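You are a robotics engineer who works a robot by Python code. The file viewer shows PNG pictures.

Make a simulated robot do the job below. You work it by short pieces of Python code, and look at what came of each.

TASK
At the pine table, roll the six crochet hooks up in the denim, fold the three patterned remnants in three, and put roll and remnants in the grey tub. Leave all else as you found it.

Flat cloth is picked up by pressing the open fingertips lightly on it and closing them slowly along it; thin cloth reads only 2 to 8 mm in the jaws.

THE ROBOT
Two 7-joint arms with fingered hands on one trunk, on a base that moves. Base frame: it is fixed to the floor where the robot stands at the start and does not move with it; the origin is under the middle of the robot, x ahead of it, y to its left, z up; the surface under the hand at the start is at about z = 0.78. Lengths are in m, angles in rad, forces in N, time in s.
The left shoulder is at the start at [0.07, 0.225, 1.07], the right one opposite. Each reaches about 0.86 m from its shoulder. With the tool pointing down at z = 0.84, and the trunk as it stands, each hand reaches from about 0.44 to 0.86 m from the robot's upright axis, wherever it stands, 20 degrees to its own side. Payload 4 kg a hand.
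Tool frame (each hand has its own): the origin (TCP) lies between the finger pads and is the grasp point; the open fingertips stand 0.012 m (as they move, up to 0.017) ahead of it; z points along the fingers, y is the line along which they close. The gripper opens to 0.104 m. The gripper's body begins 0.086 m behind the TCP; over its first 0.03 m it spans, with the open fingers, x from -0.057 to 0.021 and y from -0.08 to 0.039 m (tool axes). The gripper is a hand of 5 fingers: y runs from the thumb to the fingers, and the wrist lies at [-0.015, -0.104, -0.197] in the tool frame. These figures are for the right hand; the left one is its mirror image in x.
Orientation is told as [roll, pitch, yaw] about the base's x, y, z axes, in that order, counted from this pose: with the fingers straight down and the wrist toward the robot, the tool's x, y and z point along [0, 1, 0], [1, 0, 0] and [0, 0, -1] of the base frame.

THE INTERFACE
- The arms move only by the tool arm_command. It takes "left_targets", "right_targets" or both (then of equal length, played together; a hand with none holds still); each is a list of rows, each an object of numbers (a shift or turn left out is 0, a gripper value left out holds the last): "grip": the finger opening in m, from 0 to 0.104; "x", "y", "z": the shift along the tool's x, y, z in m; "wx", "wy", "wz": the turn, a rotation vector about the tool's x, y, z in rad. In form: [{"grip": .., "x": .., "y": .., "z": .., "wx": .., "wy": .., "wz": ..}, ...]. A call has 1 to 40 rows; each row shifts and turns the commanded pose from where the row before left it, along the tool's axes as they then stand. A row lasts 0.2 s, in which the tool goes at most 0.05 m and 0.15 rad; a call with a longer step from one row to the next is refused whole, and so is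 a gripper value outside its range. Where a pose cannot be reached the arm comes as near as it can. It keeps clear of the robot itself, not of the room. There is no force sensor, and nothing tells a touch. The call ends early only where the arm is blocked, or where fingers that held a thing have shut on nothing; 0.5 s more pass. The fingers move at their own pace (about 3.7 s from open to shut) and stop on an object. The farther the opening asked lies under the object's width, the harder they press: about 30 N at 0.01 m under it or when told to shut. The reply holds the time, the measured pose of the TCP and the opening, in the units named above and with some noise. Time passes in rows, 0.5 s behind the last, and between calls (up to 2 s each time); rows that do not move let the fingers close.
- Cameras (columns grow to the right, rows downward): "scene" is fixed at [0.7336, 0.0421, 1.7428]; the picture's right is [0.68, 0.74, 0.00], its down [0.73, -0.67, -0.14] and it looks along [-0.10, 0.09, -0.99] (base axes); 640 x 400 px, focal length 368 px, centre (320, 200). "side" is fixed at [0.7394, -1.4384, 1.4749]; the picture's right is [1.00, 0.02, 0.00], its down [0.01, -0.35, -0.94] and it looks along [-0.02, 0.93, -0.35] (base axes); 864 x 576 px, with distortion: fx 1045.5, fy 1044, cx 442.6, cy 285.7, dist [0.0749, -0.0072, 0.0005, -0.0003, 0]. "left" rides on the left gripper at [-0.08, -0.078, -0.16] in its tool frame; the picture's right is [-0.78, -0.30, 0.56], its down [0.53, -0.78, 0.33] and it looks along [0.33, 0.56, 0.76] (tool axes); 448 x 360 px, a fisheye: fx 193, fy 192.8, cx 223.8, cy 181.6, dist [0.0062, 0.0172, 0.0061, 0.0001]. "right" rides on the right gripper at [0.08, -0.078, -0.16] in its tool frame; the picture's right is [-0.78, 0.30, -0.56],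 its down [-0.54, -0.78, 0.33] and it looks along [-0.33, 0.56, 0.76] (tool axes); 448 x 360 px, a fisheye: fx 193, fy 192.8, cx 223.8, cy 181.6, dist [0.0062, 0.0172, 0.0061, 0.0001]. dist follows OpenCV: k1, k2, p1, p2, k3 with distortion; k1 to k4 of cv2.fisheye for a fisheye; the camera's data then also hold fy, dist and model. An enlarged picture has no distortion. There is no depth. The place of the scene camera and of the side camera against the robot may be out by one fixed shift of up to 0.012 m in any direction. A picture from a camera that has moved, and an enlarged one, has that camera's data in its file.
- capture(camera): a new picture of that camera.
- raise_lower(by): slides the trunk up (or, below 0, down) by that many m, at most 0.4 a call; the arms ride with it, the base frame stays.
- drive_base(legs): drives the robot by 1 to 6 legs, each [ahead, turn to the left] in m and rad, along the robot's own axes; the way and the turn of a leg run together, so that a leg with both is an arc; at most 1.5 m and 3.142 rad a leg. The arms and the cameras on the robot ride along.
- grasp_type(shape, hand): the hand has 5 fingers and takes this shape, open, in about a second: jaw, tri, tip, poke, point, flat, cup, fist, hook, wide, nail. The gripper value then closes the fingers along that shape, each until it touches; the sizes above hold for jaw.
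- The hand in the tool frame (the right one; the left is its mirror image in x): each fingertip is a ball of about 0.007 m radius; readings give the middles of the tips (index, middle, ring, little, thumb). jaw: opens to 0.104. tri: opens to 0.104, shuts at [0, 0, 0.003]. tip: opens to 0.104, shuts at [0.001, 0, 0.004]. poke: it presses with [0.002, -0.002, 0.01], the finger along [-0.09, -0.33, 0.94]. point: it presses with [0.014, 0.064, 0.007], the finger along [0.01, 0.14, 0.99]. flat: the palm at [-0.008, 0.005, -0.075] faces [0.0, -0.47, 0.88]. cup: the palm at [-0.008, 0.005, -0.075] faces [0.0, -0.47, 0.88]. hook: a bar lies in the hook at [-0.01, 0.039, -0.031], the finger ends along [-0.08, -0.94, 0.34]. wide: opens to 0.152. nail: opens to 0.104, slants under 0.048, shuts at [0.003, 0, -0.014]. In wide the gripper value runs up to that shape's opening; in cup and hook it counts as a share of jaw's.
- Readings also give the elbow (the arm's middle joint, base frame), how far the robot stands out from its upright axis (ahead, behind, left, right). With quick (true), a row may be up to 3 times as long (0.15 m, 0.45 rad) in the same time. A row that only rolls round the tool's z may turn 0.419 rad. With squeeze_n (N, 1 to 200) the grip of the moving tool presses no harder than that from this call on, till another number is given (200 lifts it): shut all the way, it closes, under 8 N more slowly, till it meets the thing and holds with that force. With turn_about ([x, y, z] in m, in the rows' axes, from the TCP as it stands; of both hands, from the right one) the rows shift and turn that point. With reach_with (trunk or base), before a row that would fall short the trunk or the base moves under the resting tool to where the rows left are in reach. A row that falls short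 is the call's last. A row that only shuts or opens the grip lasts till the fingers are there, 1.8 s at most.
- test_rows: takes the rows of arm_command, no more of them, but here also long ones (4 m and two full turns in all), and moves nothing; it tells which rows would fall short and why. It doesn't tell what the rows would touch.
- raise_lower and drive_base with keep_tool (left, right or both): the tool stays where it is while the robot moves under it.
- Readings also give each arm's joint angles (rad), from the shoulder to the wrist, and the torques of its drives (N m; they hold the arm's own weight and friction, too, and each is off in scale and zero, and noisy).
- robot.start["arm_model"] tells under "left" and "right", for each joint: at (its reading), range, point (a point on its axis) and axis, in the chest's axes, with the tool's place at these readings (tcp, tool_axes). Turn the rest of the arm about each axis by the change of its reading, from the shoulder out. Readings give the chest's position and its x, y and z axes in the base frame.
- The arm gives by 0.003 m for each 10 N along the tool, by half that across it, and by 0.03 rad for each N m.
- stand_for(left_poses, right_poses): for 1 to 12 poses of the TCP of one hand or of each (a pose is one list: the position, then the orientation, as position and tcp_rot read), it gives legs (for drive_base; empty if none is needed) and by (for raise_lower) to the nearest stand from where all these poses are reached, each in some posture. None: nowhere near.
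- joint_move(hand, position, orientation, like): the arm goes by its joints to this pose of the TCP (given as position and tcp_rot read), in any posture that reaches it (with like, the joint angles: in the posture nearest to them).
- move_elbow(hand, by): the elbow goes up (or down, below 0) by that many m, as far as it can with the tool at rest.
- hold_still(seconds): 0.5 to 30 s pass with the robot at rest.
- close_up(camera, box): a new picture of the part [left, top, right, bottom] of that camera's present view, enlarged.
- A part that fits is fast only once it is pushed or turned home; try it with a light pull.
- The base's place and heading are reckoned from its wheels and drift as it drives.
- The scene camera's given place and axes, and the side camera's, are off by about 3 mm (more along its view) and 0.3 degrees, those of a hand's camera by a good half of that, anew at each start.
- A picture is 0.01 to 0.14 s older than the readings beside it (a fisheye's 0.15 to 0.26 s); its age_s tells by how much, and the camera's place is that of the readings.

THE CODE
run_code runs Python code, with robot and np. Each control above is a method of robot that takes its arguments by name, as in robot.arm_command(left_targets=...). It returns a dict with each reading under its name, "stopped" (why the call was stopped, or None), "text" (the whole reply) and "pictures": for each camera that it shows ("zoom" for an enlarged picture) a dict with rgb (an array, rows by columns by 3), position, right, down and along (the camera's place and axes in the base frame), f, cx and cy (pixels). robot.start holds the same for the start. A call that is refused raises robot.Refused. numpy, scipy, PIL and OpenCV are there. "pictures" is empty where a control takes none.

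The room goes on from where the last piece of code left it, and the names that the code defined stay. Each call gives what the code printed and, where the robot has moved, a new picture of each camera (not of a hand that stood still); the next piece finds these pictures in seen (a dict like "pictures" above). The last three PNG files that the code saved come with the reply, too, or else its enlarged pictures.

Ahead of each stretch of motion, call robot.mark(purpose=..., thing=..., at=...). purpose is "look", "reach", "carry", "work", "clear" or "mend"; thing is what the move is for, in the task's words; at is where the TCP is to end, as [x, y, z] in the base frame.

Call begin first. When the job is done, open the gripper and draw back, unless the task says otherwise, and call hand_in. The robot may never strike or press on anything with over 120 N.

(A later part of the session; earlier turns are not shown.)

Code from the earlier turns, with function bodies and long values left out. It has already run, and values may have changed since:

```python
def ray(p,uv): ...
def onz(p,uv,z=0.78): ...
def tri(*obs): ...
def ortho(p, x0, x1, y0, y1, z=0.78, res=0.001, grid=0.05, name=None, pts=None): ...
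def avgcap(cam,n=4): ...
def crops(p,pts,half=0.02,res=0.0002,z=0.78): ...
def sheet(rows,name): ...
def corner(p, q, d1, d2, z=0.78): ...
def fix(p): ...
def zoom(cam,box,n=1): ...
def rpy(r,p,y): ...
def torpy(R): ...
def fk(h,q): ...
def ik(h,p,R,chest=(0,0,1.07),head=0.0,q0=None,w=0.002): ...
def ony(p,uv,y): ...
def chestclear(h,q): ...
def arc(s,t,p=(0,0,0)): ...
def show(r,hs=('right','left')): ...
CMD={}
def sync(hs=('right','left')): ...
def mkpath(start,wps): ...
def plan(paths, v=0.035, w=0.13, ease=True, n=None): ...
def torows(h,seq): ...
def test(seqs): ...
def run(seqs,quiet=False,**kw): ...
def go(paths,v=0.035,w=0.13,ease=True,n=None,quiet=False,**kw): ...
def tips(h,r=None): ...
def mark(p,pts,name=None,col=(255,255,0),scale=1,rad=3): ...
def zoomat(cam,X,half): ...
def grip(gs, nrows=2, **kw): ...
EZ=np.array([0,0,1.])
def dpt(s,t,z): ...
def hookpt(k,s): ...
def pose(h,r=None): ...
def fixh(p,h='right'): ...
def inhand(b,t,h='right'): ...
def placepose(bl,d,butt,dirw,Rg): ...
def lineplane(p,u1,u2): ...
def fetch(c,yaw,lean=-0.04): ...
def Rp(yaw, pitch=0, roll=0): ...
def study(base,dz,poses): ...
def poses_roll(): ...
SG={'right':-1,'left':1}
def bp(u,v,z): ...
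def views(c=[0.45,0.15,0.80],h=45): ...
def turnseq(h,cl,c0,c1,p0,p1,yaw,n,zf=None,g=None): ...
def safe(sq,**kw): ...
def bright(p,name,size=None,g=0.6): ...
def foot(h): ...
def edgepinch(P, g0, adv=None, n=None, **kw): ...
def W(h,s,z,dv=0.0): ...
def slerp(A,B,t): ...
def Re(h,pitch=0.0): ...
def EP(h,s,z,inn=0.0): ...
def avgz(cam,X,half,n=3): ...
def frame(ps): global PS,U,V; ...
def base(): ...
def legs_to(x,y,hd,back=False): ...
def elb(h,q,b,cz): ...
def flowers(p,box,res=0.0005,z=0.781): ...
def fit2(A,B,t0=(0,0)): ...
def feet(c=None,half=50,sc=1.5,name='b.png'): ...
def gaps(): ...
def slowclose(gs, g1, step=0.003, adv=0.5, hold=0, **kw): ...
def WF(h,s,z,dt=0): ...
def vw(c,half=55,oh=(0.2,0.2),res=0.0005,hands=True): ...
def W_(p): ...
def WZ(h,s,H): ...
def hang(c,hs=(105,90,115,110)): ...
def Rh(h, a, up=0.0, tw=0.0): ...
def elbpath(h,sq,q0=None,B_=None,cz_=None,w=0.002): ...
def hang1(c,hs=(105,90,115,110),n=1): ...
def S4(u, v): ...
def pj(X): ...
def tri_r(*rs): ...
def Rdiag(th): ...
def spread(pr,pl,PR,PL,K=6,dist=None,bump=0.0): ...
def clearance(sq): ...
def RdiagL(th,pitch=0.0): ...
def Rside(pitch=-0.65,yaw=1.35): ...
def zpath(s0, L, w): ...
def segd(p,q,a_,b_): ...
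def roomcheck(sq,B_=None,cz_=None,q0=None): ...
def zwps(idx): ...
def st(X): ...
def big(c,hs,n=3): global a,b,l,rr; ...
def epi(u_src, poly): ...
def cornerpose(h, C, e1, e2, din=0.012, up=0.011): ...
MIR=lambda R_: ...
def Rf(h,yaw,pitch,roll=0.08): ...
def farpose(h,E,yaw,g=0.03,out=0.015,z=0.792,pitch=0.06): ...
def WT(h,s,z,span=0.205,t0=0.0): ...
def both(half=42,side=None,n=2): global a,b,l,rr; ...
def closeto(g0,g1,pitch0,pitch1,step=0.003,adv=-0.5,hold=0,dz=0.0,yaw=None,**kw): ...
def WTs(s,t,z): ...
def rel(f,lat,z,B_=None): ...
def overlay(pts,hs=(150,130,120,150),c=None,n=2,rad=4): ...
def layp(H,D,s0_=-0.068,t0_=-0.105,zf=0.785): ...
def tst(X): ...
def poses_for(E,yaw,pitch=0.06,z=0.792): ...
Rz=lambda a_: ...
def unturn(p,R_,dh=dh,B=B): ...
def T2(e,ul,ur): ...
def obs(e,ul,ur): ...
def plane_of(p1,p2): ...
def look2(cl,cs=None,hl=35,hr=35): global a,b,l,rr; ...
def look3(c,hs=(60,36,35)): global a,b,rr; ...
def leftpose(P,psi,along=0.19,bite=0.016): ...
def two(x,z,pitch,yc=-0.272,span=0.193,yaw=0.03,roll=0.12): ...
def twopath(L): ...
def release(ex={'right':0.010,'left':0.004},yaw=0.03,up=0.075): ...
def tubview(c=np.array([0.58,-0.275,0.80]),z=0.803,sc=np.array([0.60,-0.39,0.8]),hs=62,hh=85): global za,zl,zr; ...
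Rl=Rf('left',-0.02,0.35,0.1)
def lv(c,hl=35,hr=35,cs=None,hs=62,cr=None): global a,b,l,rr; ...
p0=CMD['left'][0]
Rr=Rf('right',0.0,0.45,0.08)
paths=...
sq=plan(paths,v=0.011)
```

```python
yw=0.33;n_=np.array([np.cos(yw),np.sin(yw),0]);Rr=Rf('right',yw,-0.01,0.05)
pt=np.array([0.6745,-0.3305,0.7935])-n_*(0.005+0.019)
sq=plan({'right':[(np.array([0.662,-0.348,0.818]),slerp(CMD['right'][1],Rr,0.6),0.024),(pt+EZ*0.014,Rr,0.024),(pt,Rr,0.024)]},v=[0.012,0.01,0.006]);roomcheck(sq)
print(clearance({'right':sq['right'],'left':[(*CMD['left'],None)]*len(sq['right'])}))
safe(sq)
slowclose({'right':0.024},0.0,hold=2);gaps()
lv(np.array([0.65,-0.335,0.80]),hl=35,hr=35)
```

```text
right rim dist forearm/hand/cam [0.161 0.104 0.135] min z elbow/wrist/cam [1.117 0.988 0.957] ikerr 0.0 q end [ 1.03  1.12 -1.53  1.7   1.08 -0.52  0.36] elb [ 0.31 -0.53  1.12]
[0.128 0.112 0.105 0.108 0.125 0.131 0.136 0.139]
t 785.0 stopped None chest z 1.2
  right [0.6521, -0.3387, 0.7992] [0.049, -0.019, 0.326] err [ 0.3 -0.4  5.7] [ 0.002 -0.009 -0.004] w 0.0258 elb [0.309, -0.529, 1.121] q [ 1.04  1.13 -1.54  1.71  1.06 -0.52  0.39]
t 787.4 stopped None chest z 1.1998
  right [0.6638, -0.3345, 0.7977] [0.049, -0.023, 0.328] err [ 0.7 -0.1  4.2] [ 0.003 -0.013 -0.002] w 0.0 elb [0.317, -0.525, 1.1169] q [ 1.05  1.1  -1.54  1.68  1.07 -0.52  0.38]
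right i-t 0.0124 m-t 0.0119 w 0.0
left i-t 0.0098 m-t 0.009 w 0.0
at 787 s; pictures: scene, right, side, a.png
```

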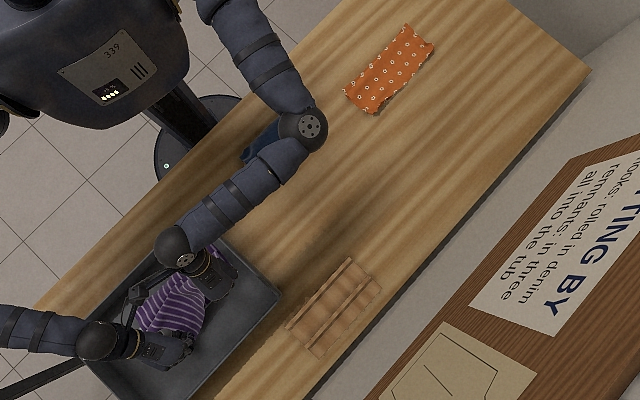

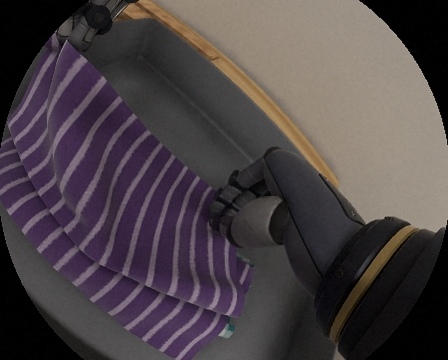

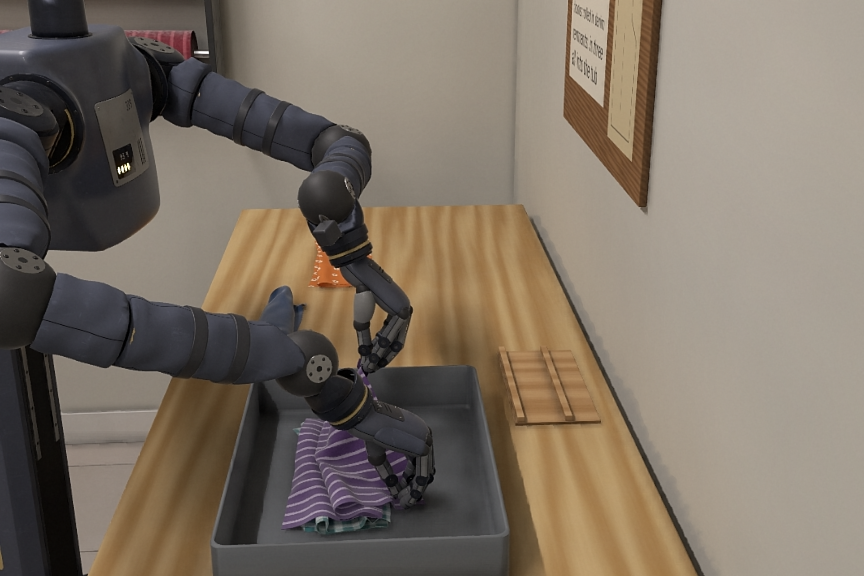

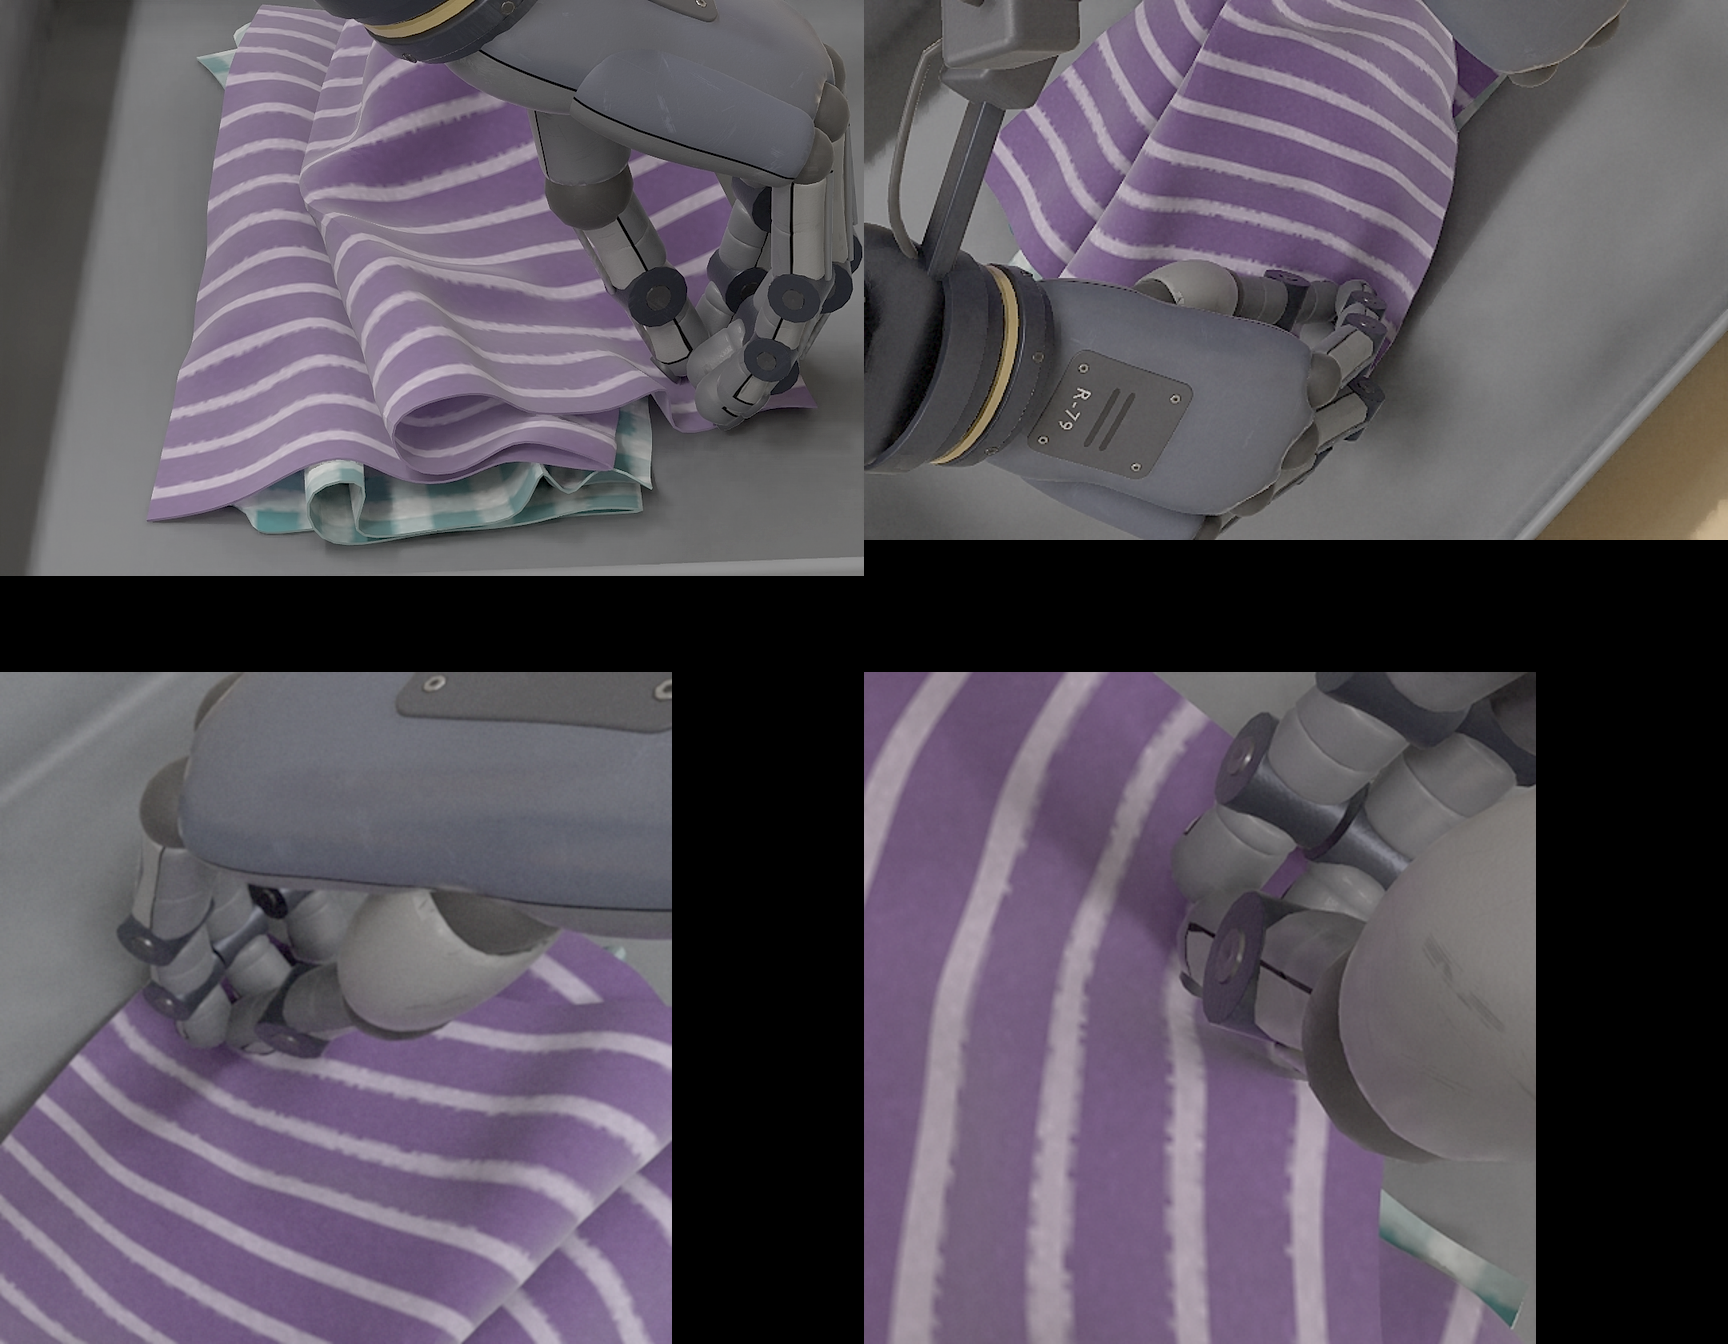

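```python
p0,R_=CMD['right'];Rr=Rf('right',0.4,0.45,0.28)
sq=plan({'right':[(p0+EZ*0.018,R_,0.0),(np.array([0.69,-0.315,0.832]),Rr,0.04)]},v=[0.009,0.01]);roomcheck(sq)
print(clearance({'right':sq['right'],'left':[(*CMD['left'],None)]*len(sq['right'])}));print(test(sq))
safe(sq);print(tips('right').round(3))
lv(np.array([0.665,-0.29,0.81]),hl=45,hr=45,cs=np.array([0.63,-0.3,0.81]))
```

```text
right rim dist forearm/hand/cam [0.17  0.086 0.146] min z elbow/wrist/cam [1.118 0.993 0.962] ikerr 0.0 q end [ 1.24  0.77 -1.5   1.18  1.67 -1.15 -0.01] elb [ 0.41 -0.46  1.12]
[0.131 0.123 0.112 0.1   0.101 0.116 0.127]
every row is in reach
right fingertips at the last pose, as now bent (base frame): [[0.692, -0.306, 0.826], [0.693, -0.325, 0.824], [0.697, -0.341, 0.825], [0.709, -0.355, 0.831], [0.687, -0.316, 0.83]]
t 789.2 stopped None chest z 1.2008
  right [0.6896, -0.3158, 0.8323] [0.281, 0.454, 0.396] err [-0.4 -0.8  0.3] [-0.001  0.004 -0.004] w 0.0377 elb [0.415, -0.465, 1.125] q [ 1.26  0.78 -1.53  1.19  1.69 -1.13  0.  ]
[[ 0.708 -0.301  0.818]
 [ 0.714 -0.316  0.814]
 [ 0.719 -0.331  0.814]
 [ 0.731 -0.346  0.819]
 [ 0.665 -0.326  0.842]]
at 789 s; pictures: scene, right, side, a.png
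```

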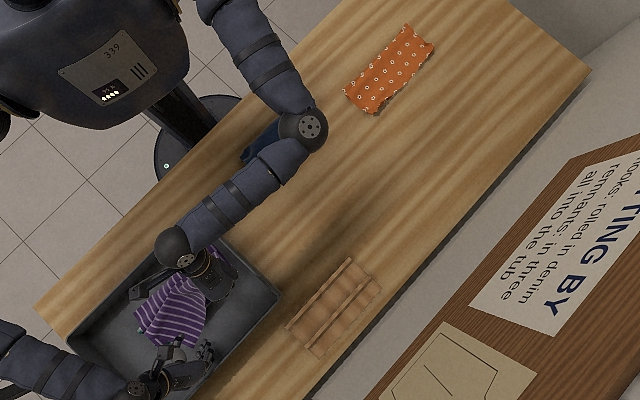

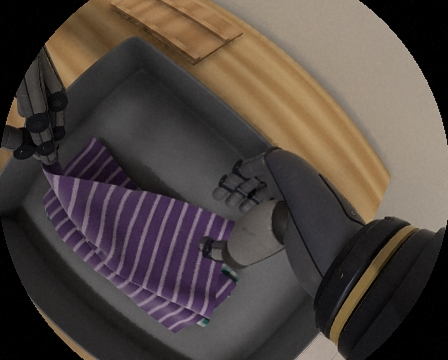

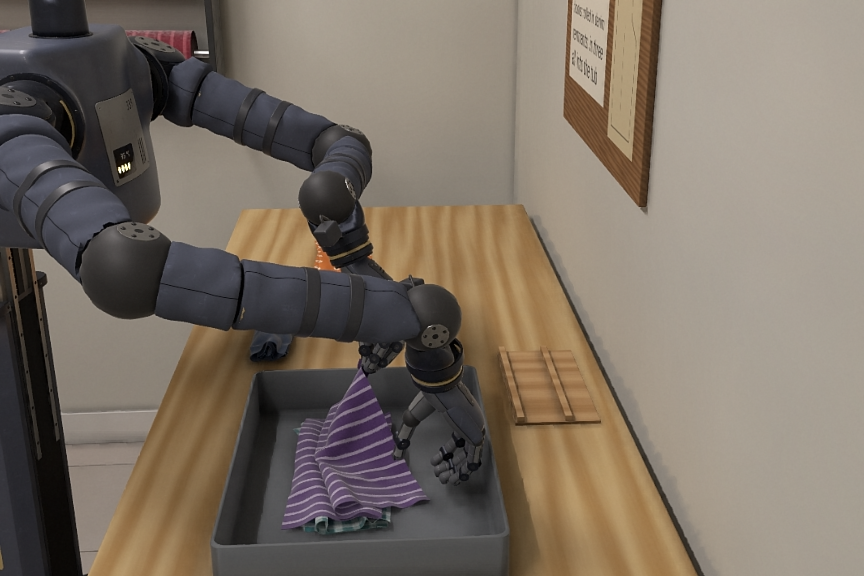

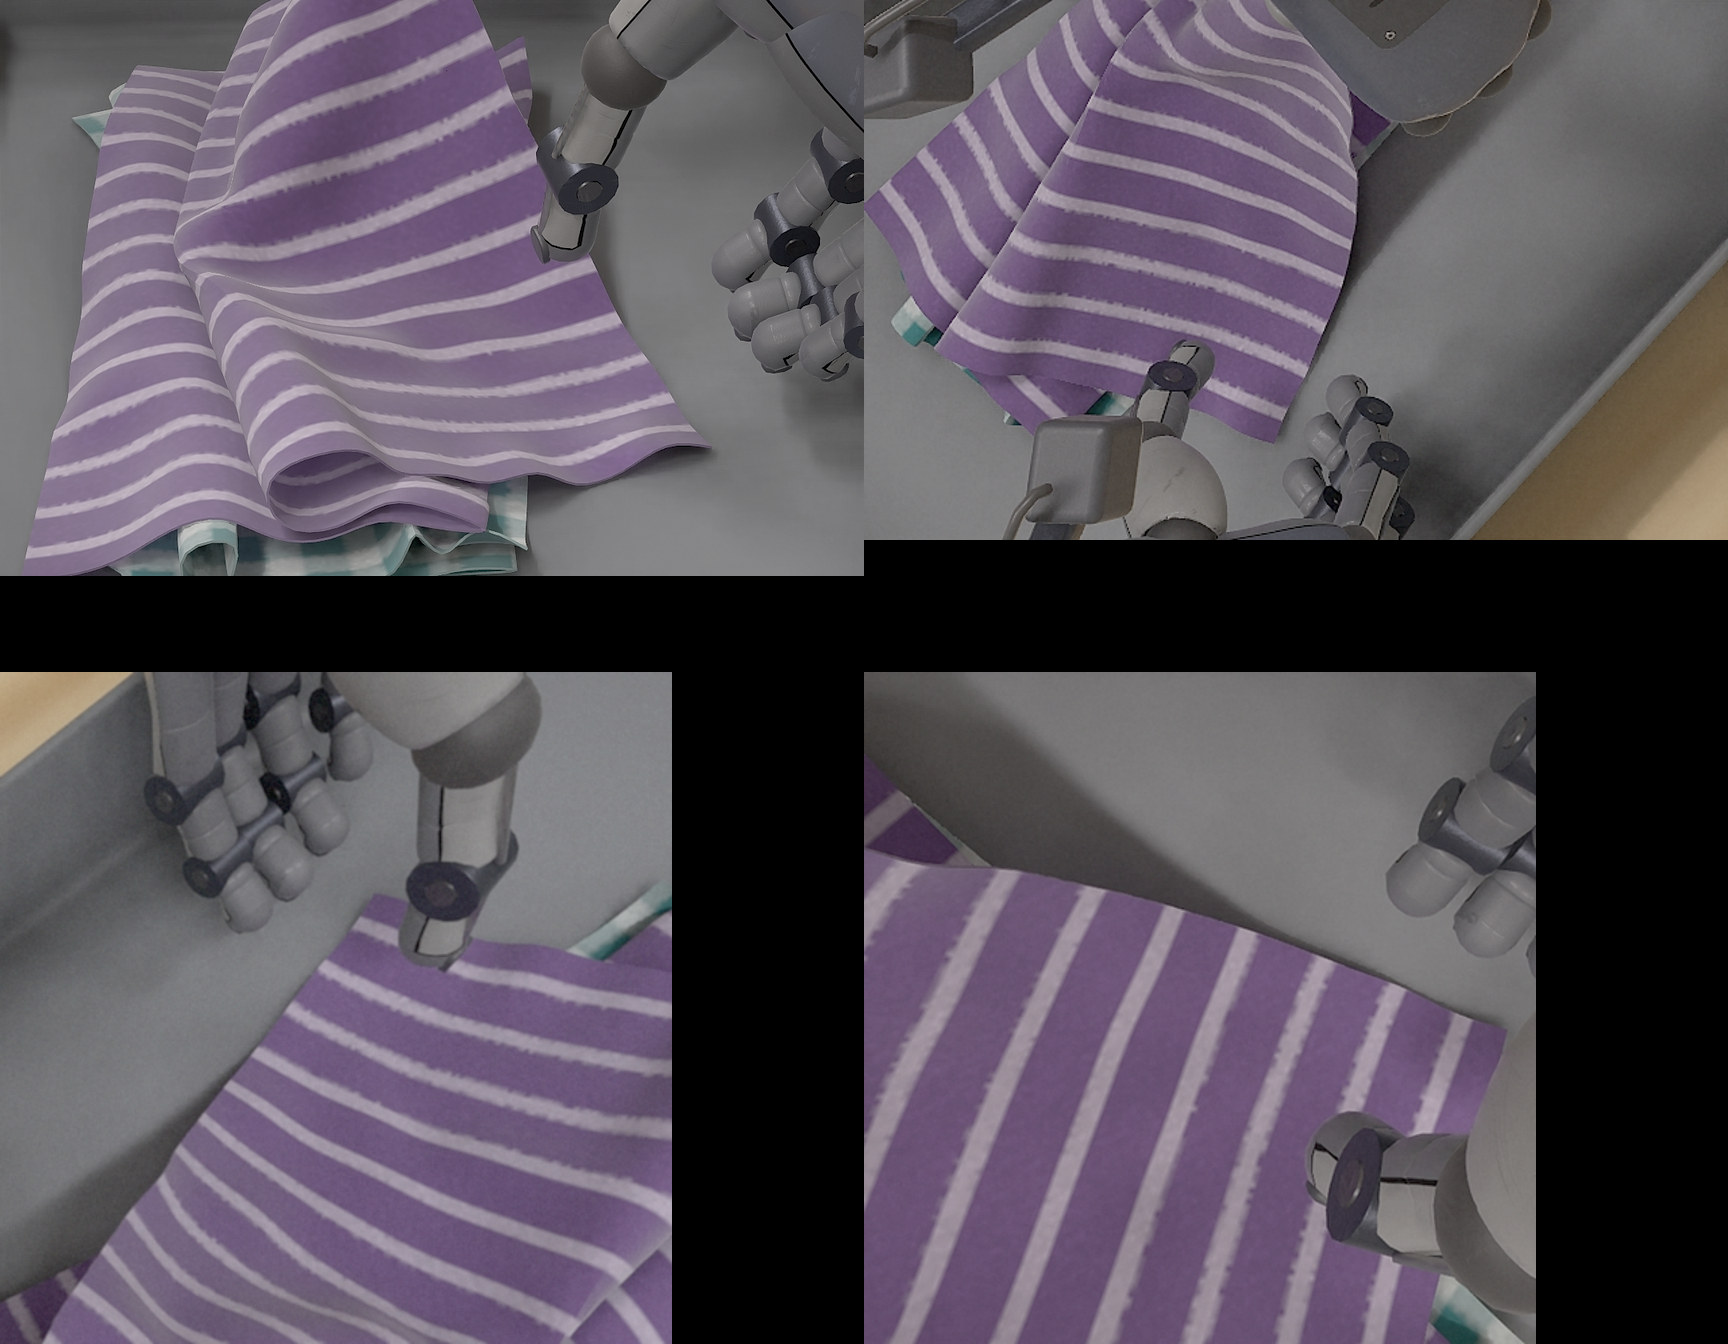

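```python
RC=[(1463,1017),(1397,986),(1325,960),(1248,930),(1175,908),(1097,888),(1008,870),(905,865)]
SD=[(695,428),(668,390),(643,358),(617,315),(590,262),(562,205),(535,152),(510,92)]
LC=[(355,922),(320,962),(286,1007),(253,1050),(228,1083),(203,1118),(175,1152),(160,1180)]
ED=[]
for i,(u1,u2,u3) in enumerate(zip(RC,SD,LC)):
    X,e_=tri(S4(*u1),S4(*u2),S4(*u3));ED.append(X);print(i+1,X.round(4),e_)
ED=np.array(ED);print(pose('left')[0])
```

```text
1 [ 0.6968 -0.3326  0.7883] [0.0005, 0.0008, 0.0013]
2 [ 0.69   -0.3167  0.7901] [0.001, 0.0003, 0.001]
3 [ 0.6825 -0.3009  0.7901] [0.0007, 0.0003, 0.0008]
4 [ 0.6747 -0.2845  0.7934] [0.0009, 0.0003, 0.0011]
5 [ 0.6669 -0.2711  0.8018] [0.0014, 0.0003, 0.0016]
6 [ 0.6587 -0.2583  0.8117] [0.0017, 0.0005, 0.002]
7 [ 0.6507 -0.246   0.8214] [0.0014, 0.0003, 0.0015]
8 [ 0.6423 -0.2373  0.8356] [0.0015, 0.0012, 0.0021]
[ 0.6146 -0.1758  0.8914]
at 789 s; pictures: none, as the robot has not moved
```

```python
def tiptool(h,g):
    s=-SG[h];y=g/2+0.007
    return np.array([[0.006*s,y,0.0035],[-0.011*s,y,0.004],[-0.028*s,y+0.001,0.0],[-0.043*s,y+0.001,-0.015],[0,-y-0.001,0.0025]])
def atmid(h,M,R_,g): return np.array(M)-R_@tiptool(h,g)[1]
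g=0.048;zf=0.7955
Ra=Rf('right',0.25,0.55,0.28);Rb=Rf('right',0.45,0.55,0.2)
wp=[(atmid('right',[0.688,-0.272,0.822],Ra,g),Ra,g),(atmid('right',[0.678,-0.256,zf+0.002],Ra,g),Ra,g),(atmid('right',[0.662,-0.256,zf],Ra,g),Ra,g),(atmid('right',[0.666,-0.29,zf],slerp(Ra,Rb,0.5),g),slerp(Ra,Rb,0.5),g),(atmid('right',[0.677,-0.329,zf],Rb,g),Rb,g)]
sq=plan({'right':wp},v=[0.016,0.012,0.008,0.012,0.012]);roomcheck(sq);print([(w[0].round(3),(w[0]+w[1]@tiptool('right',g)[4]).round(3)) for w in wp])
print(clearance({'right':sq['right'],'left':[(*CMD['left'],None)]*len(sq['right'])}));print(test(sq))
```

```text
right rim dist forearm/hand/cam [0.203 0.091 0.185] min z elbow/wrist/cam [1.122 1.03  1.005] ikerr 0.0 q end [ 1.27  0.81 -1.6   1.28  1.61 -1.18  0.01] elb [ 0.4  -0.47  1.13]
[(array([ 0.664, -0.268,  0.844]), array([ 0.636, -0.275,  0.859])), (array([ 0.654, -0.252,  0.82 ]), array([ 0.626, -0.259,  0.834])), (array([ 0.638, -0.252,  0.818]), array([ 0.61 , -0.259,  0.832])), (array([ 0.641, -0.289,  0.817]), array([ 0.614, -0.298,  0.832])), (array([ 0.652, -0.33 ,  0.817]), array([ 0.626, -0.342,  0.832]))]
[0.12  0.112 0.108 0.108 0.102 0.091 0.085 0.077 0.074 0.078 0.087 0.096 0.102 0.105 0.11  0.112]
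every row is in reach
right fingertips at the last pose, as now bent (base frame): [[0.668, -0.315, 0.799], [0.674, -0.331, 0.797], [0.681, -0.346, 0.798], [0.696, -0.359, 0.804], [0.629, -0.341, 0.829]]
at 789 s; pictures: scene, side
```

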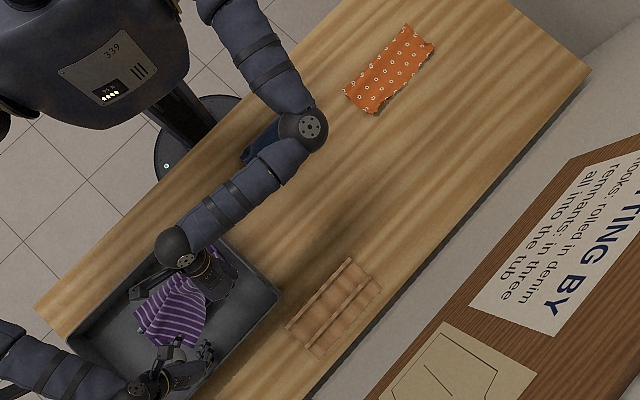

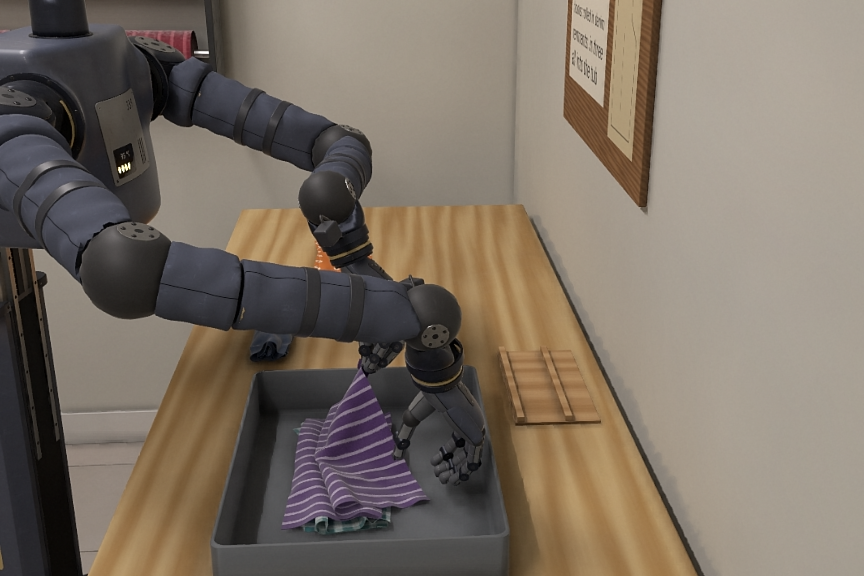

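```python
robot.mark(purpose='mend',thing='purple patterned remnant',at=[0.652,-0.33,0.817])
safe(sq);print(tips('right').round(3))
lv(np.array([0.665,-0.32,0.805]),hl=45,hr=45,cs=np.array([0.63,-0.32,0.81]))
```

```text
t 792.8 stopped None chest z 1.1998
  right [0.6513, -0.3315, 0.8163] [0.199, 0.546, 0.448] err [-0.4 -1.4 -0.6] [ 0.001 -0.004 -0.001] w 0.0452 elb [0.404, -0.476, 1.126] q [ 1.26  0.83 -1.59  1.3   1.6  -1.18  0.02]
[[ 0.67  -0.314  0.797]
 [ 0.677 -0.331  0.795]
 [ 0.684 -0.345  0.795]
 [ 0.697 -0.358  0.801]
 [ 0.625 -0.343  0.83 ]]
at 793 s; pictures: scene, right, side, a.png
```

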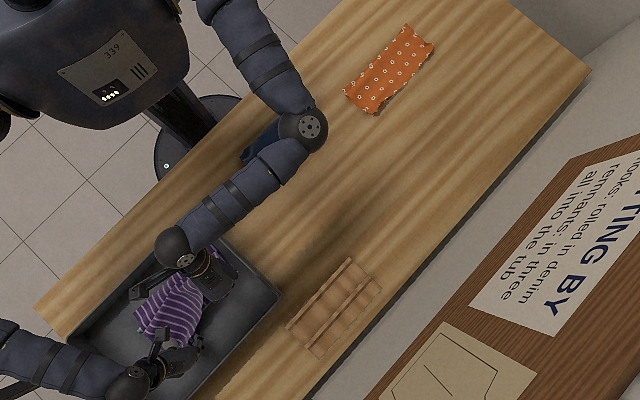

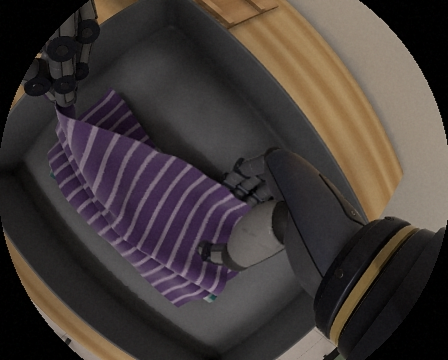

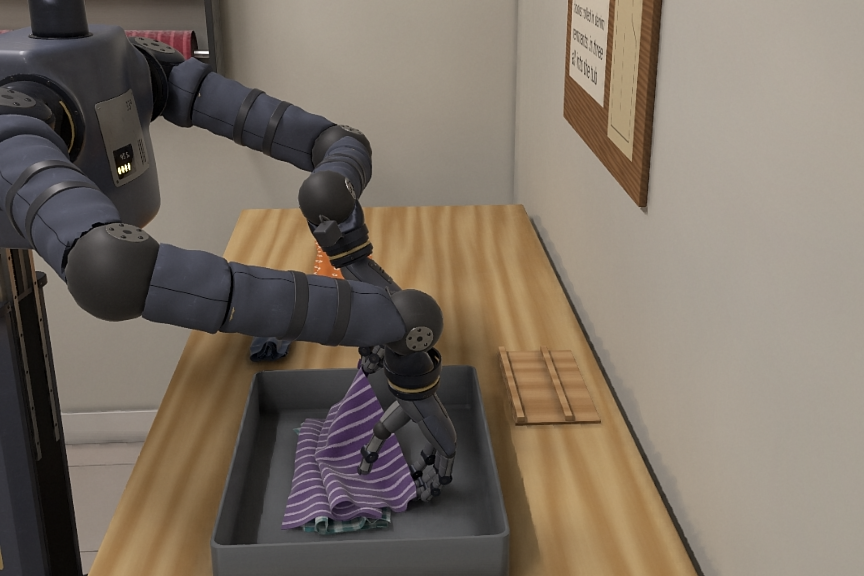

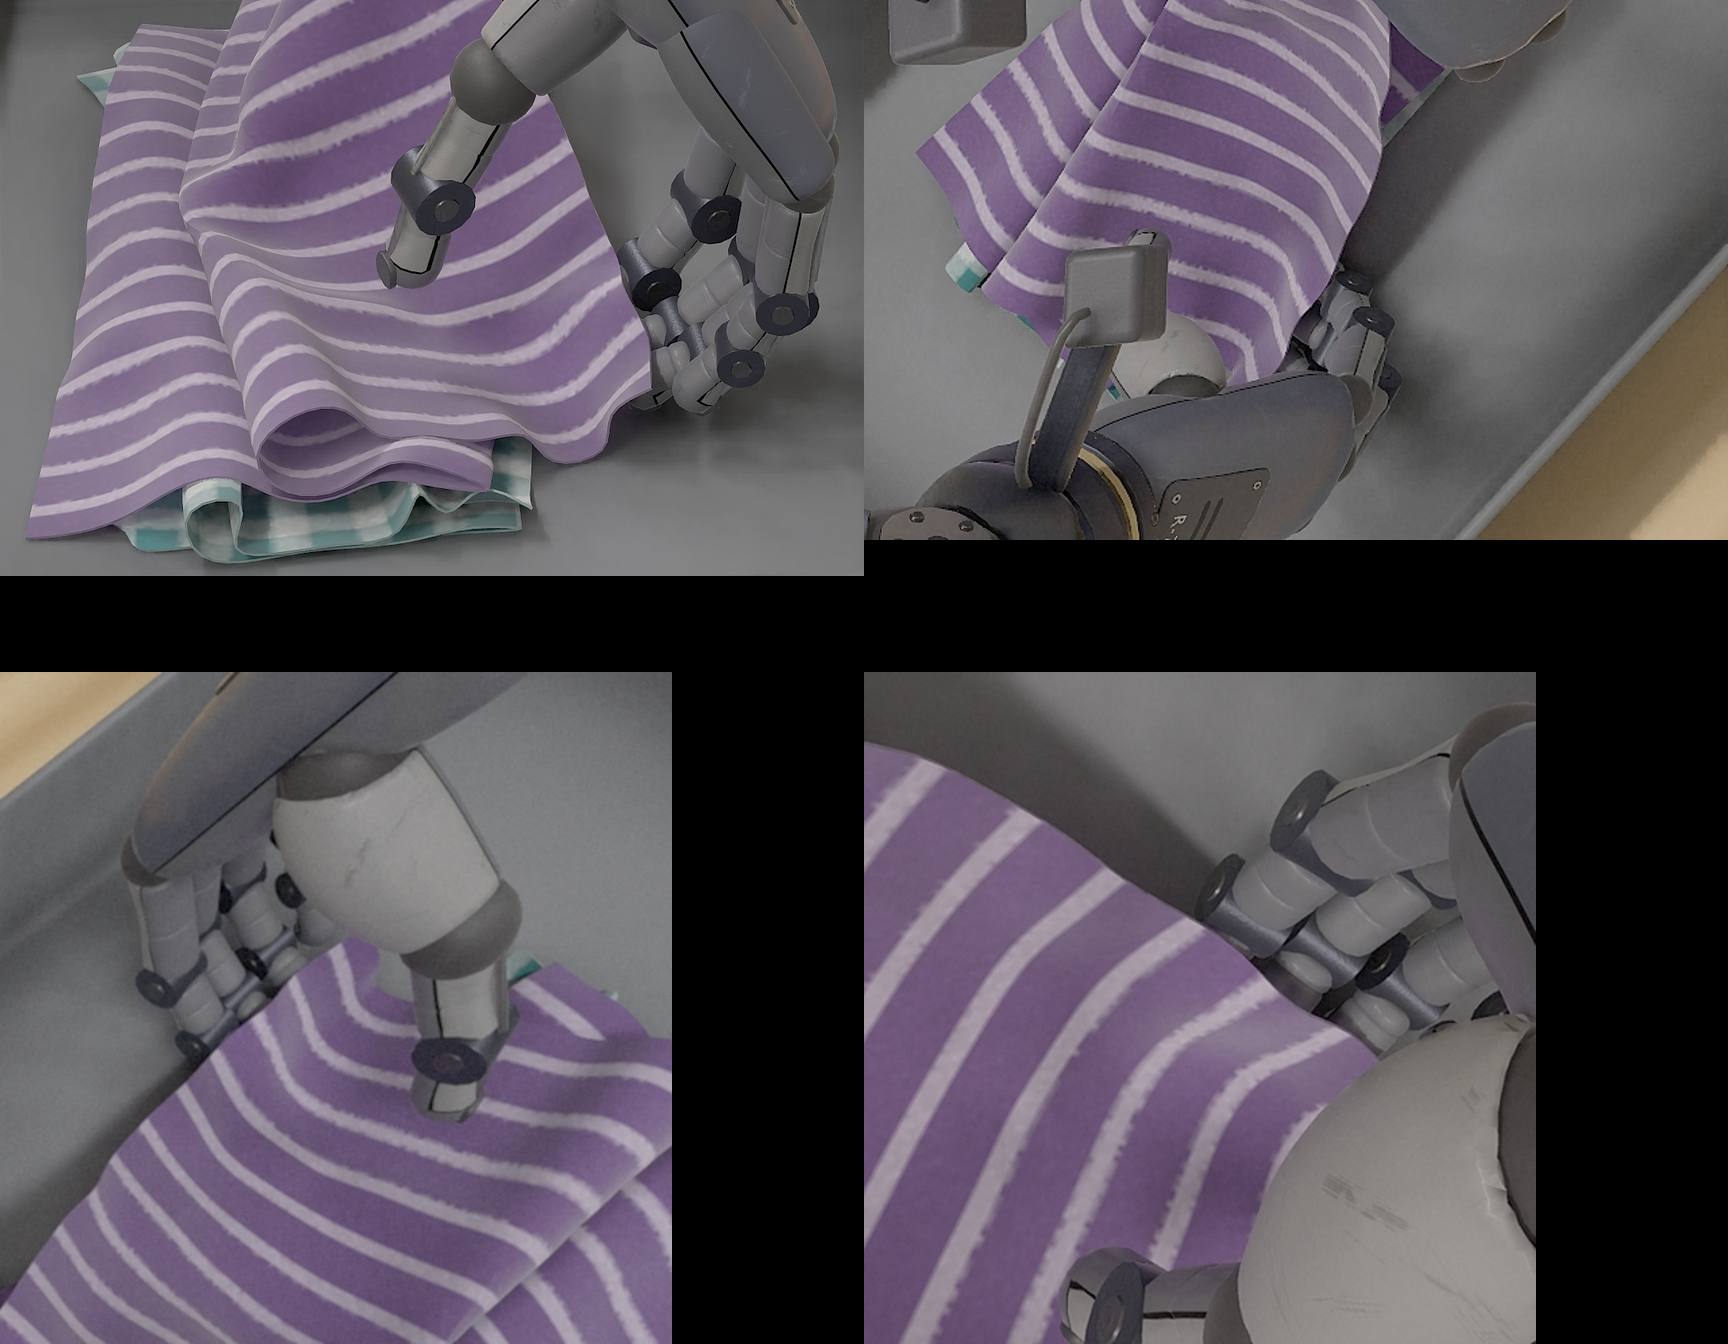

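```python
Rb=CMD['right'][1];M0=np.array([0.677,-0.3295,0.7955]);M1=np.array([0.670,-0.333,0.804]);n=9
seq=[]
for i in range(n+1):
    u=min(1,(i+1)/n);g_=0.046*(1-u);seq.append((atmid('right',M0+(M1-M0)*u,Rb,g_),Rb,float(g_)))
run({'right':seq});gaps()
lv(np.array([0.665,-0.32,0.805]),hl=45,hr=45,cs=np.array([0.63,-0.32,0.81]))
```

```text
t 795.3 stopped None chest z 1.1998
  right [0.6628, -0.3259, 0.8124] [0.199, 0.546, 0.448] err [-0.4 -0.7 -0.5] [ 0.001 -0.004 -0.001] w 0.0 elb [0.415, -0.466, 1.125] q [ 1.27  0.78 -1.61  1.24  1.62 -1.17  0.  ]
right i-t 0.0132 m-t 0.0161 w 0.0
left i-t 0.0098 m-t 0.009 w 0.0
at 798 s; pictures: scene, right, side, a.png
```

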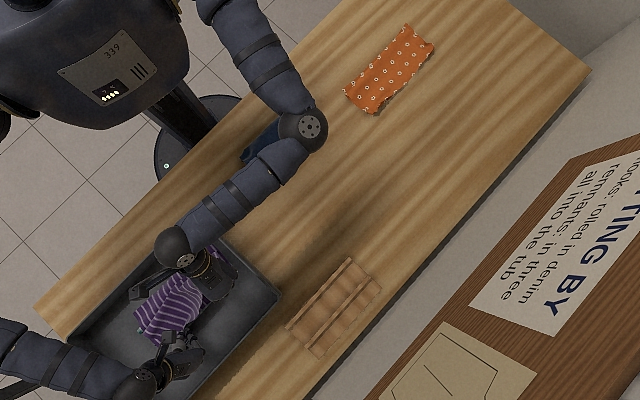

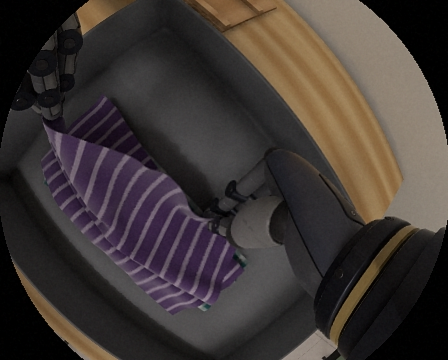

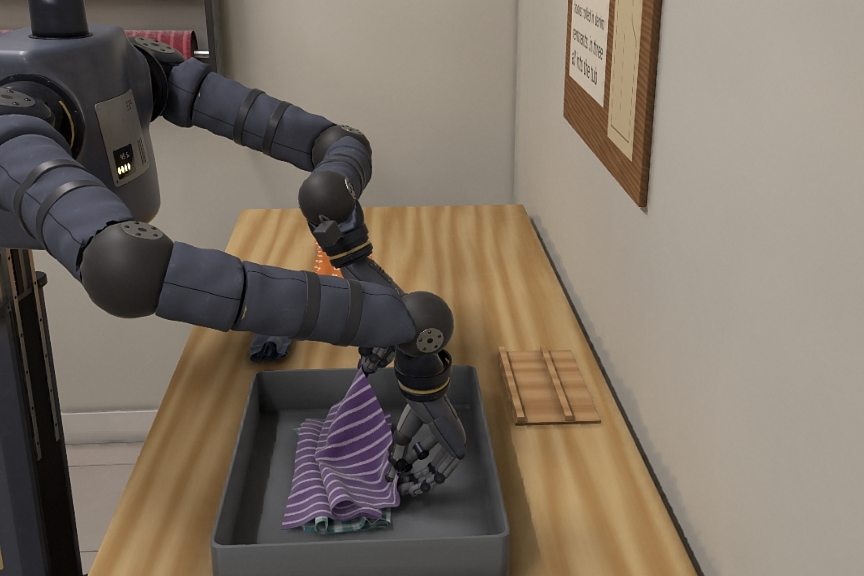

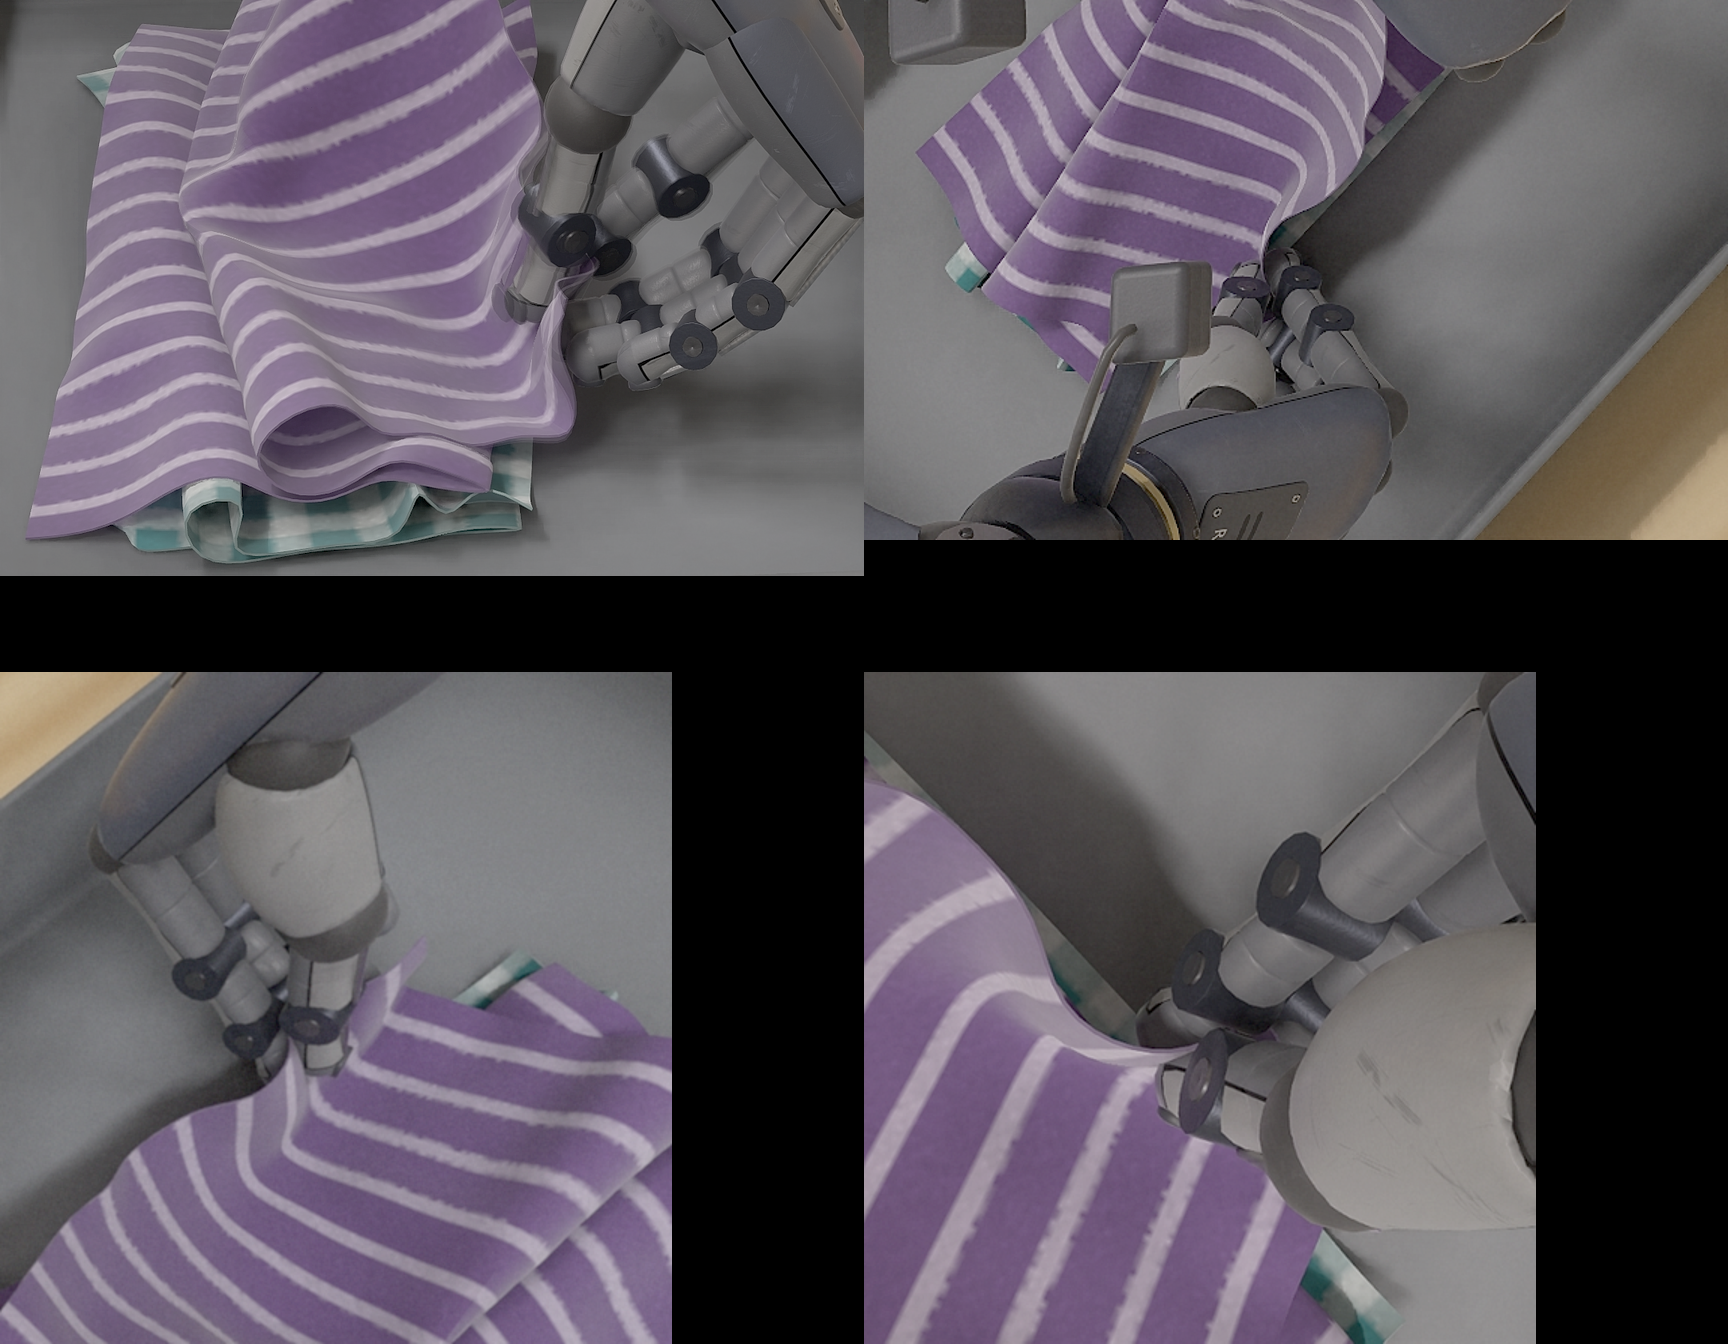

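```python
k=dict(yc=-0.268,span=0.183,roll=0.14,yaw=0.03)
W=twopath([(0.595,0.905,0.25,k),(0.555,0.902,0.18,k),(0.527,0.888,0.18,k)])
pr,Rr=CMD['right'];pl,Rl=CMD['left']
W['right'].insert(0,(np.array([0.64,-0.338,0.855]),slerp(Rr,W['right'][0][1],0.5),None));W['left'].insert(0,(pl*0.6+W['left'][0][0]*0.4,slerp(Rl,W['left'][0][1],0.5),None))
sq=plan(W,v=0.017);print(len(sq['right']));roomcheck(sq);print(clearance(sq));print([round(float(np.linalg.norm(x[0]-y[0])),3) for x,y in zip(sq['right'],sq['left'])])
robot.mark(purpose='work',thing='purple patterned remnant',at=[0.615,-0.36,0.822])
safe(sq);gaps()
big(np.array([0.57,-0.28,0.83]),(85,60,100,100))
```

```text
13
right rim dist forearm/hand/cam [0.206 0.093 0.191] min z elbow/wrist/cam [1.13  1.037 1.008] ikerr 0.0 q end [ 1.26  1.5  -1.62  2.16  1.15 -0.84  0.73] elb [ 0.21 -0.56  1.19]
left rim dist forearm/hand/cam [0.244 0.143 0.219] min z elbow/wrist/cam [1.07  1.096 1.069] ikerr 0.0 q end [ 1.16 -0.04 -1.56  1.79  0.69 -1.72  1.91] elb [0.53 0.16 1.07]
[0.114 0.101 0.09  0.08  0.074 0.071 0.07  0.069 0.069 0.069 0.069 0.069 0.069]
[0.174, 0.171, 0.17, 0.171, 0.173, 0.177, 0.181, 0.183, 0.183, 0.183, 0.183, 0.183, 0.183]
t 800.7 stopped None chest z 1.2002
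  right [0.5286, -0.3602, 0.8878] [0.143, 0.183, 0.03] err [-1.1 -0.7 -0.2] [ 0.003  0.003 -0.001] w 0.0 elb [0.207, -0.558, 1.186] q [ 1.22  1.51 -1.58  2.17  1.15 -0.85  0.74]
  left [0.5249, -0.1773, 0.8891] [-0.14, 0.178, 0.028] err [ 0.6 -0.8  1.1] [ 0.    -0.002 -0.002] w 0.0 elb [0.537, 0.162, 1.074] q [ 1.18 -0.04 -1.57  1.8   0.7  -1.71  1.92]
right i-t 0.0109 m-t 0.0121 w 0.0
left i-t 0.0098 m-t 0.009 w 0.0
at 804 s; pictures: scene, right, left, side, a.png
```

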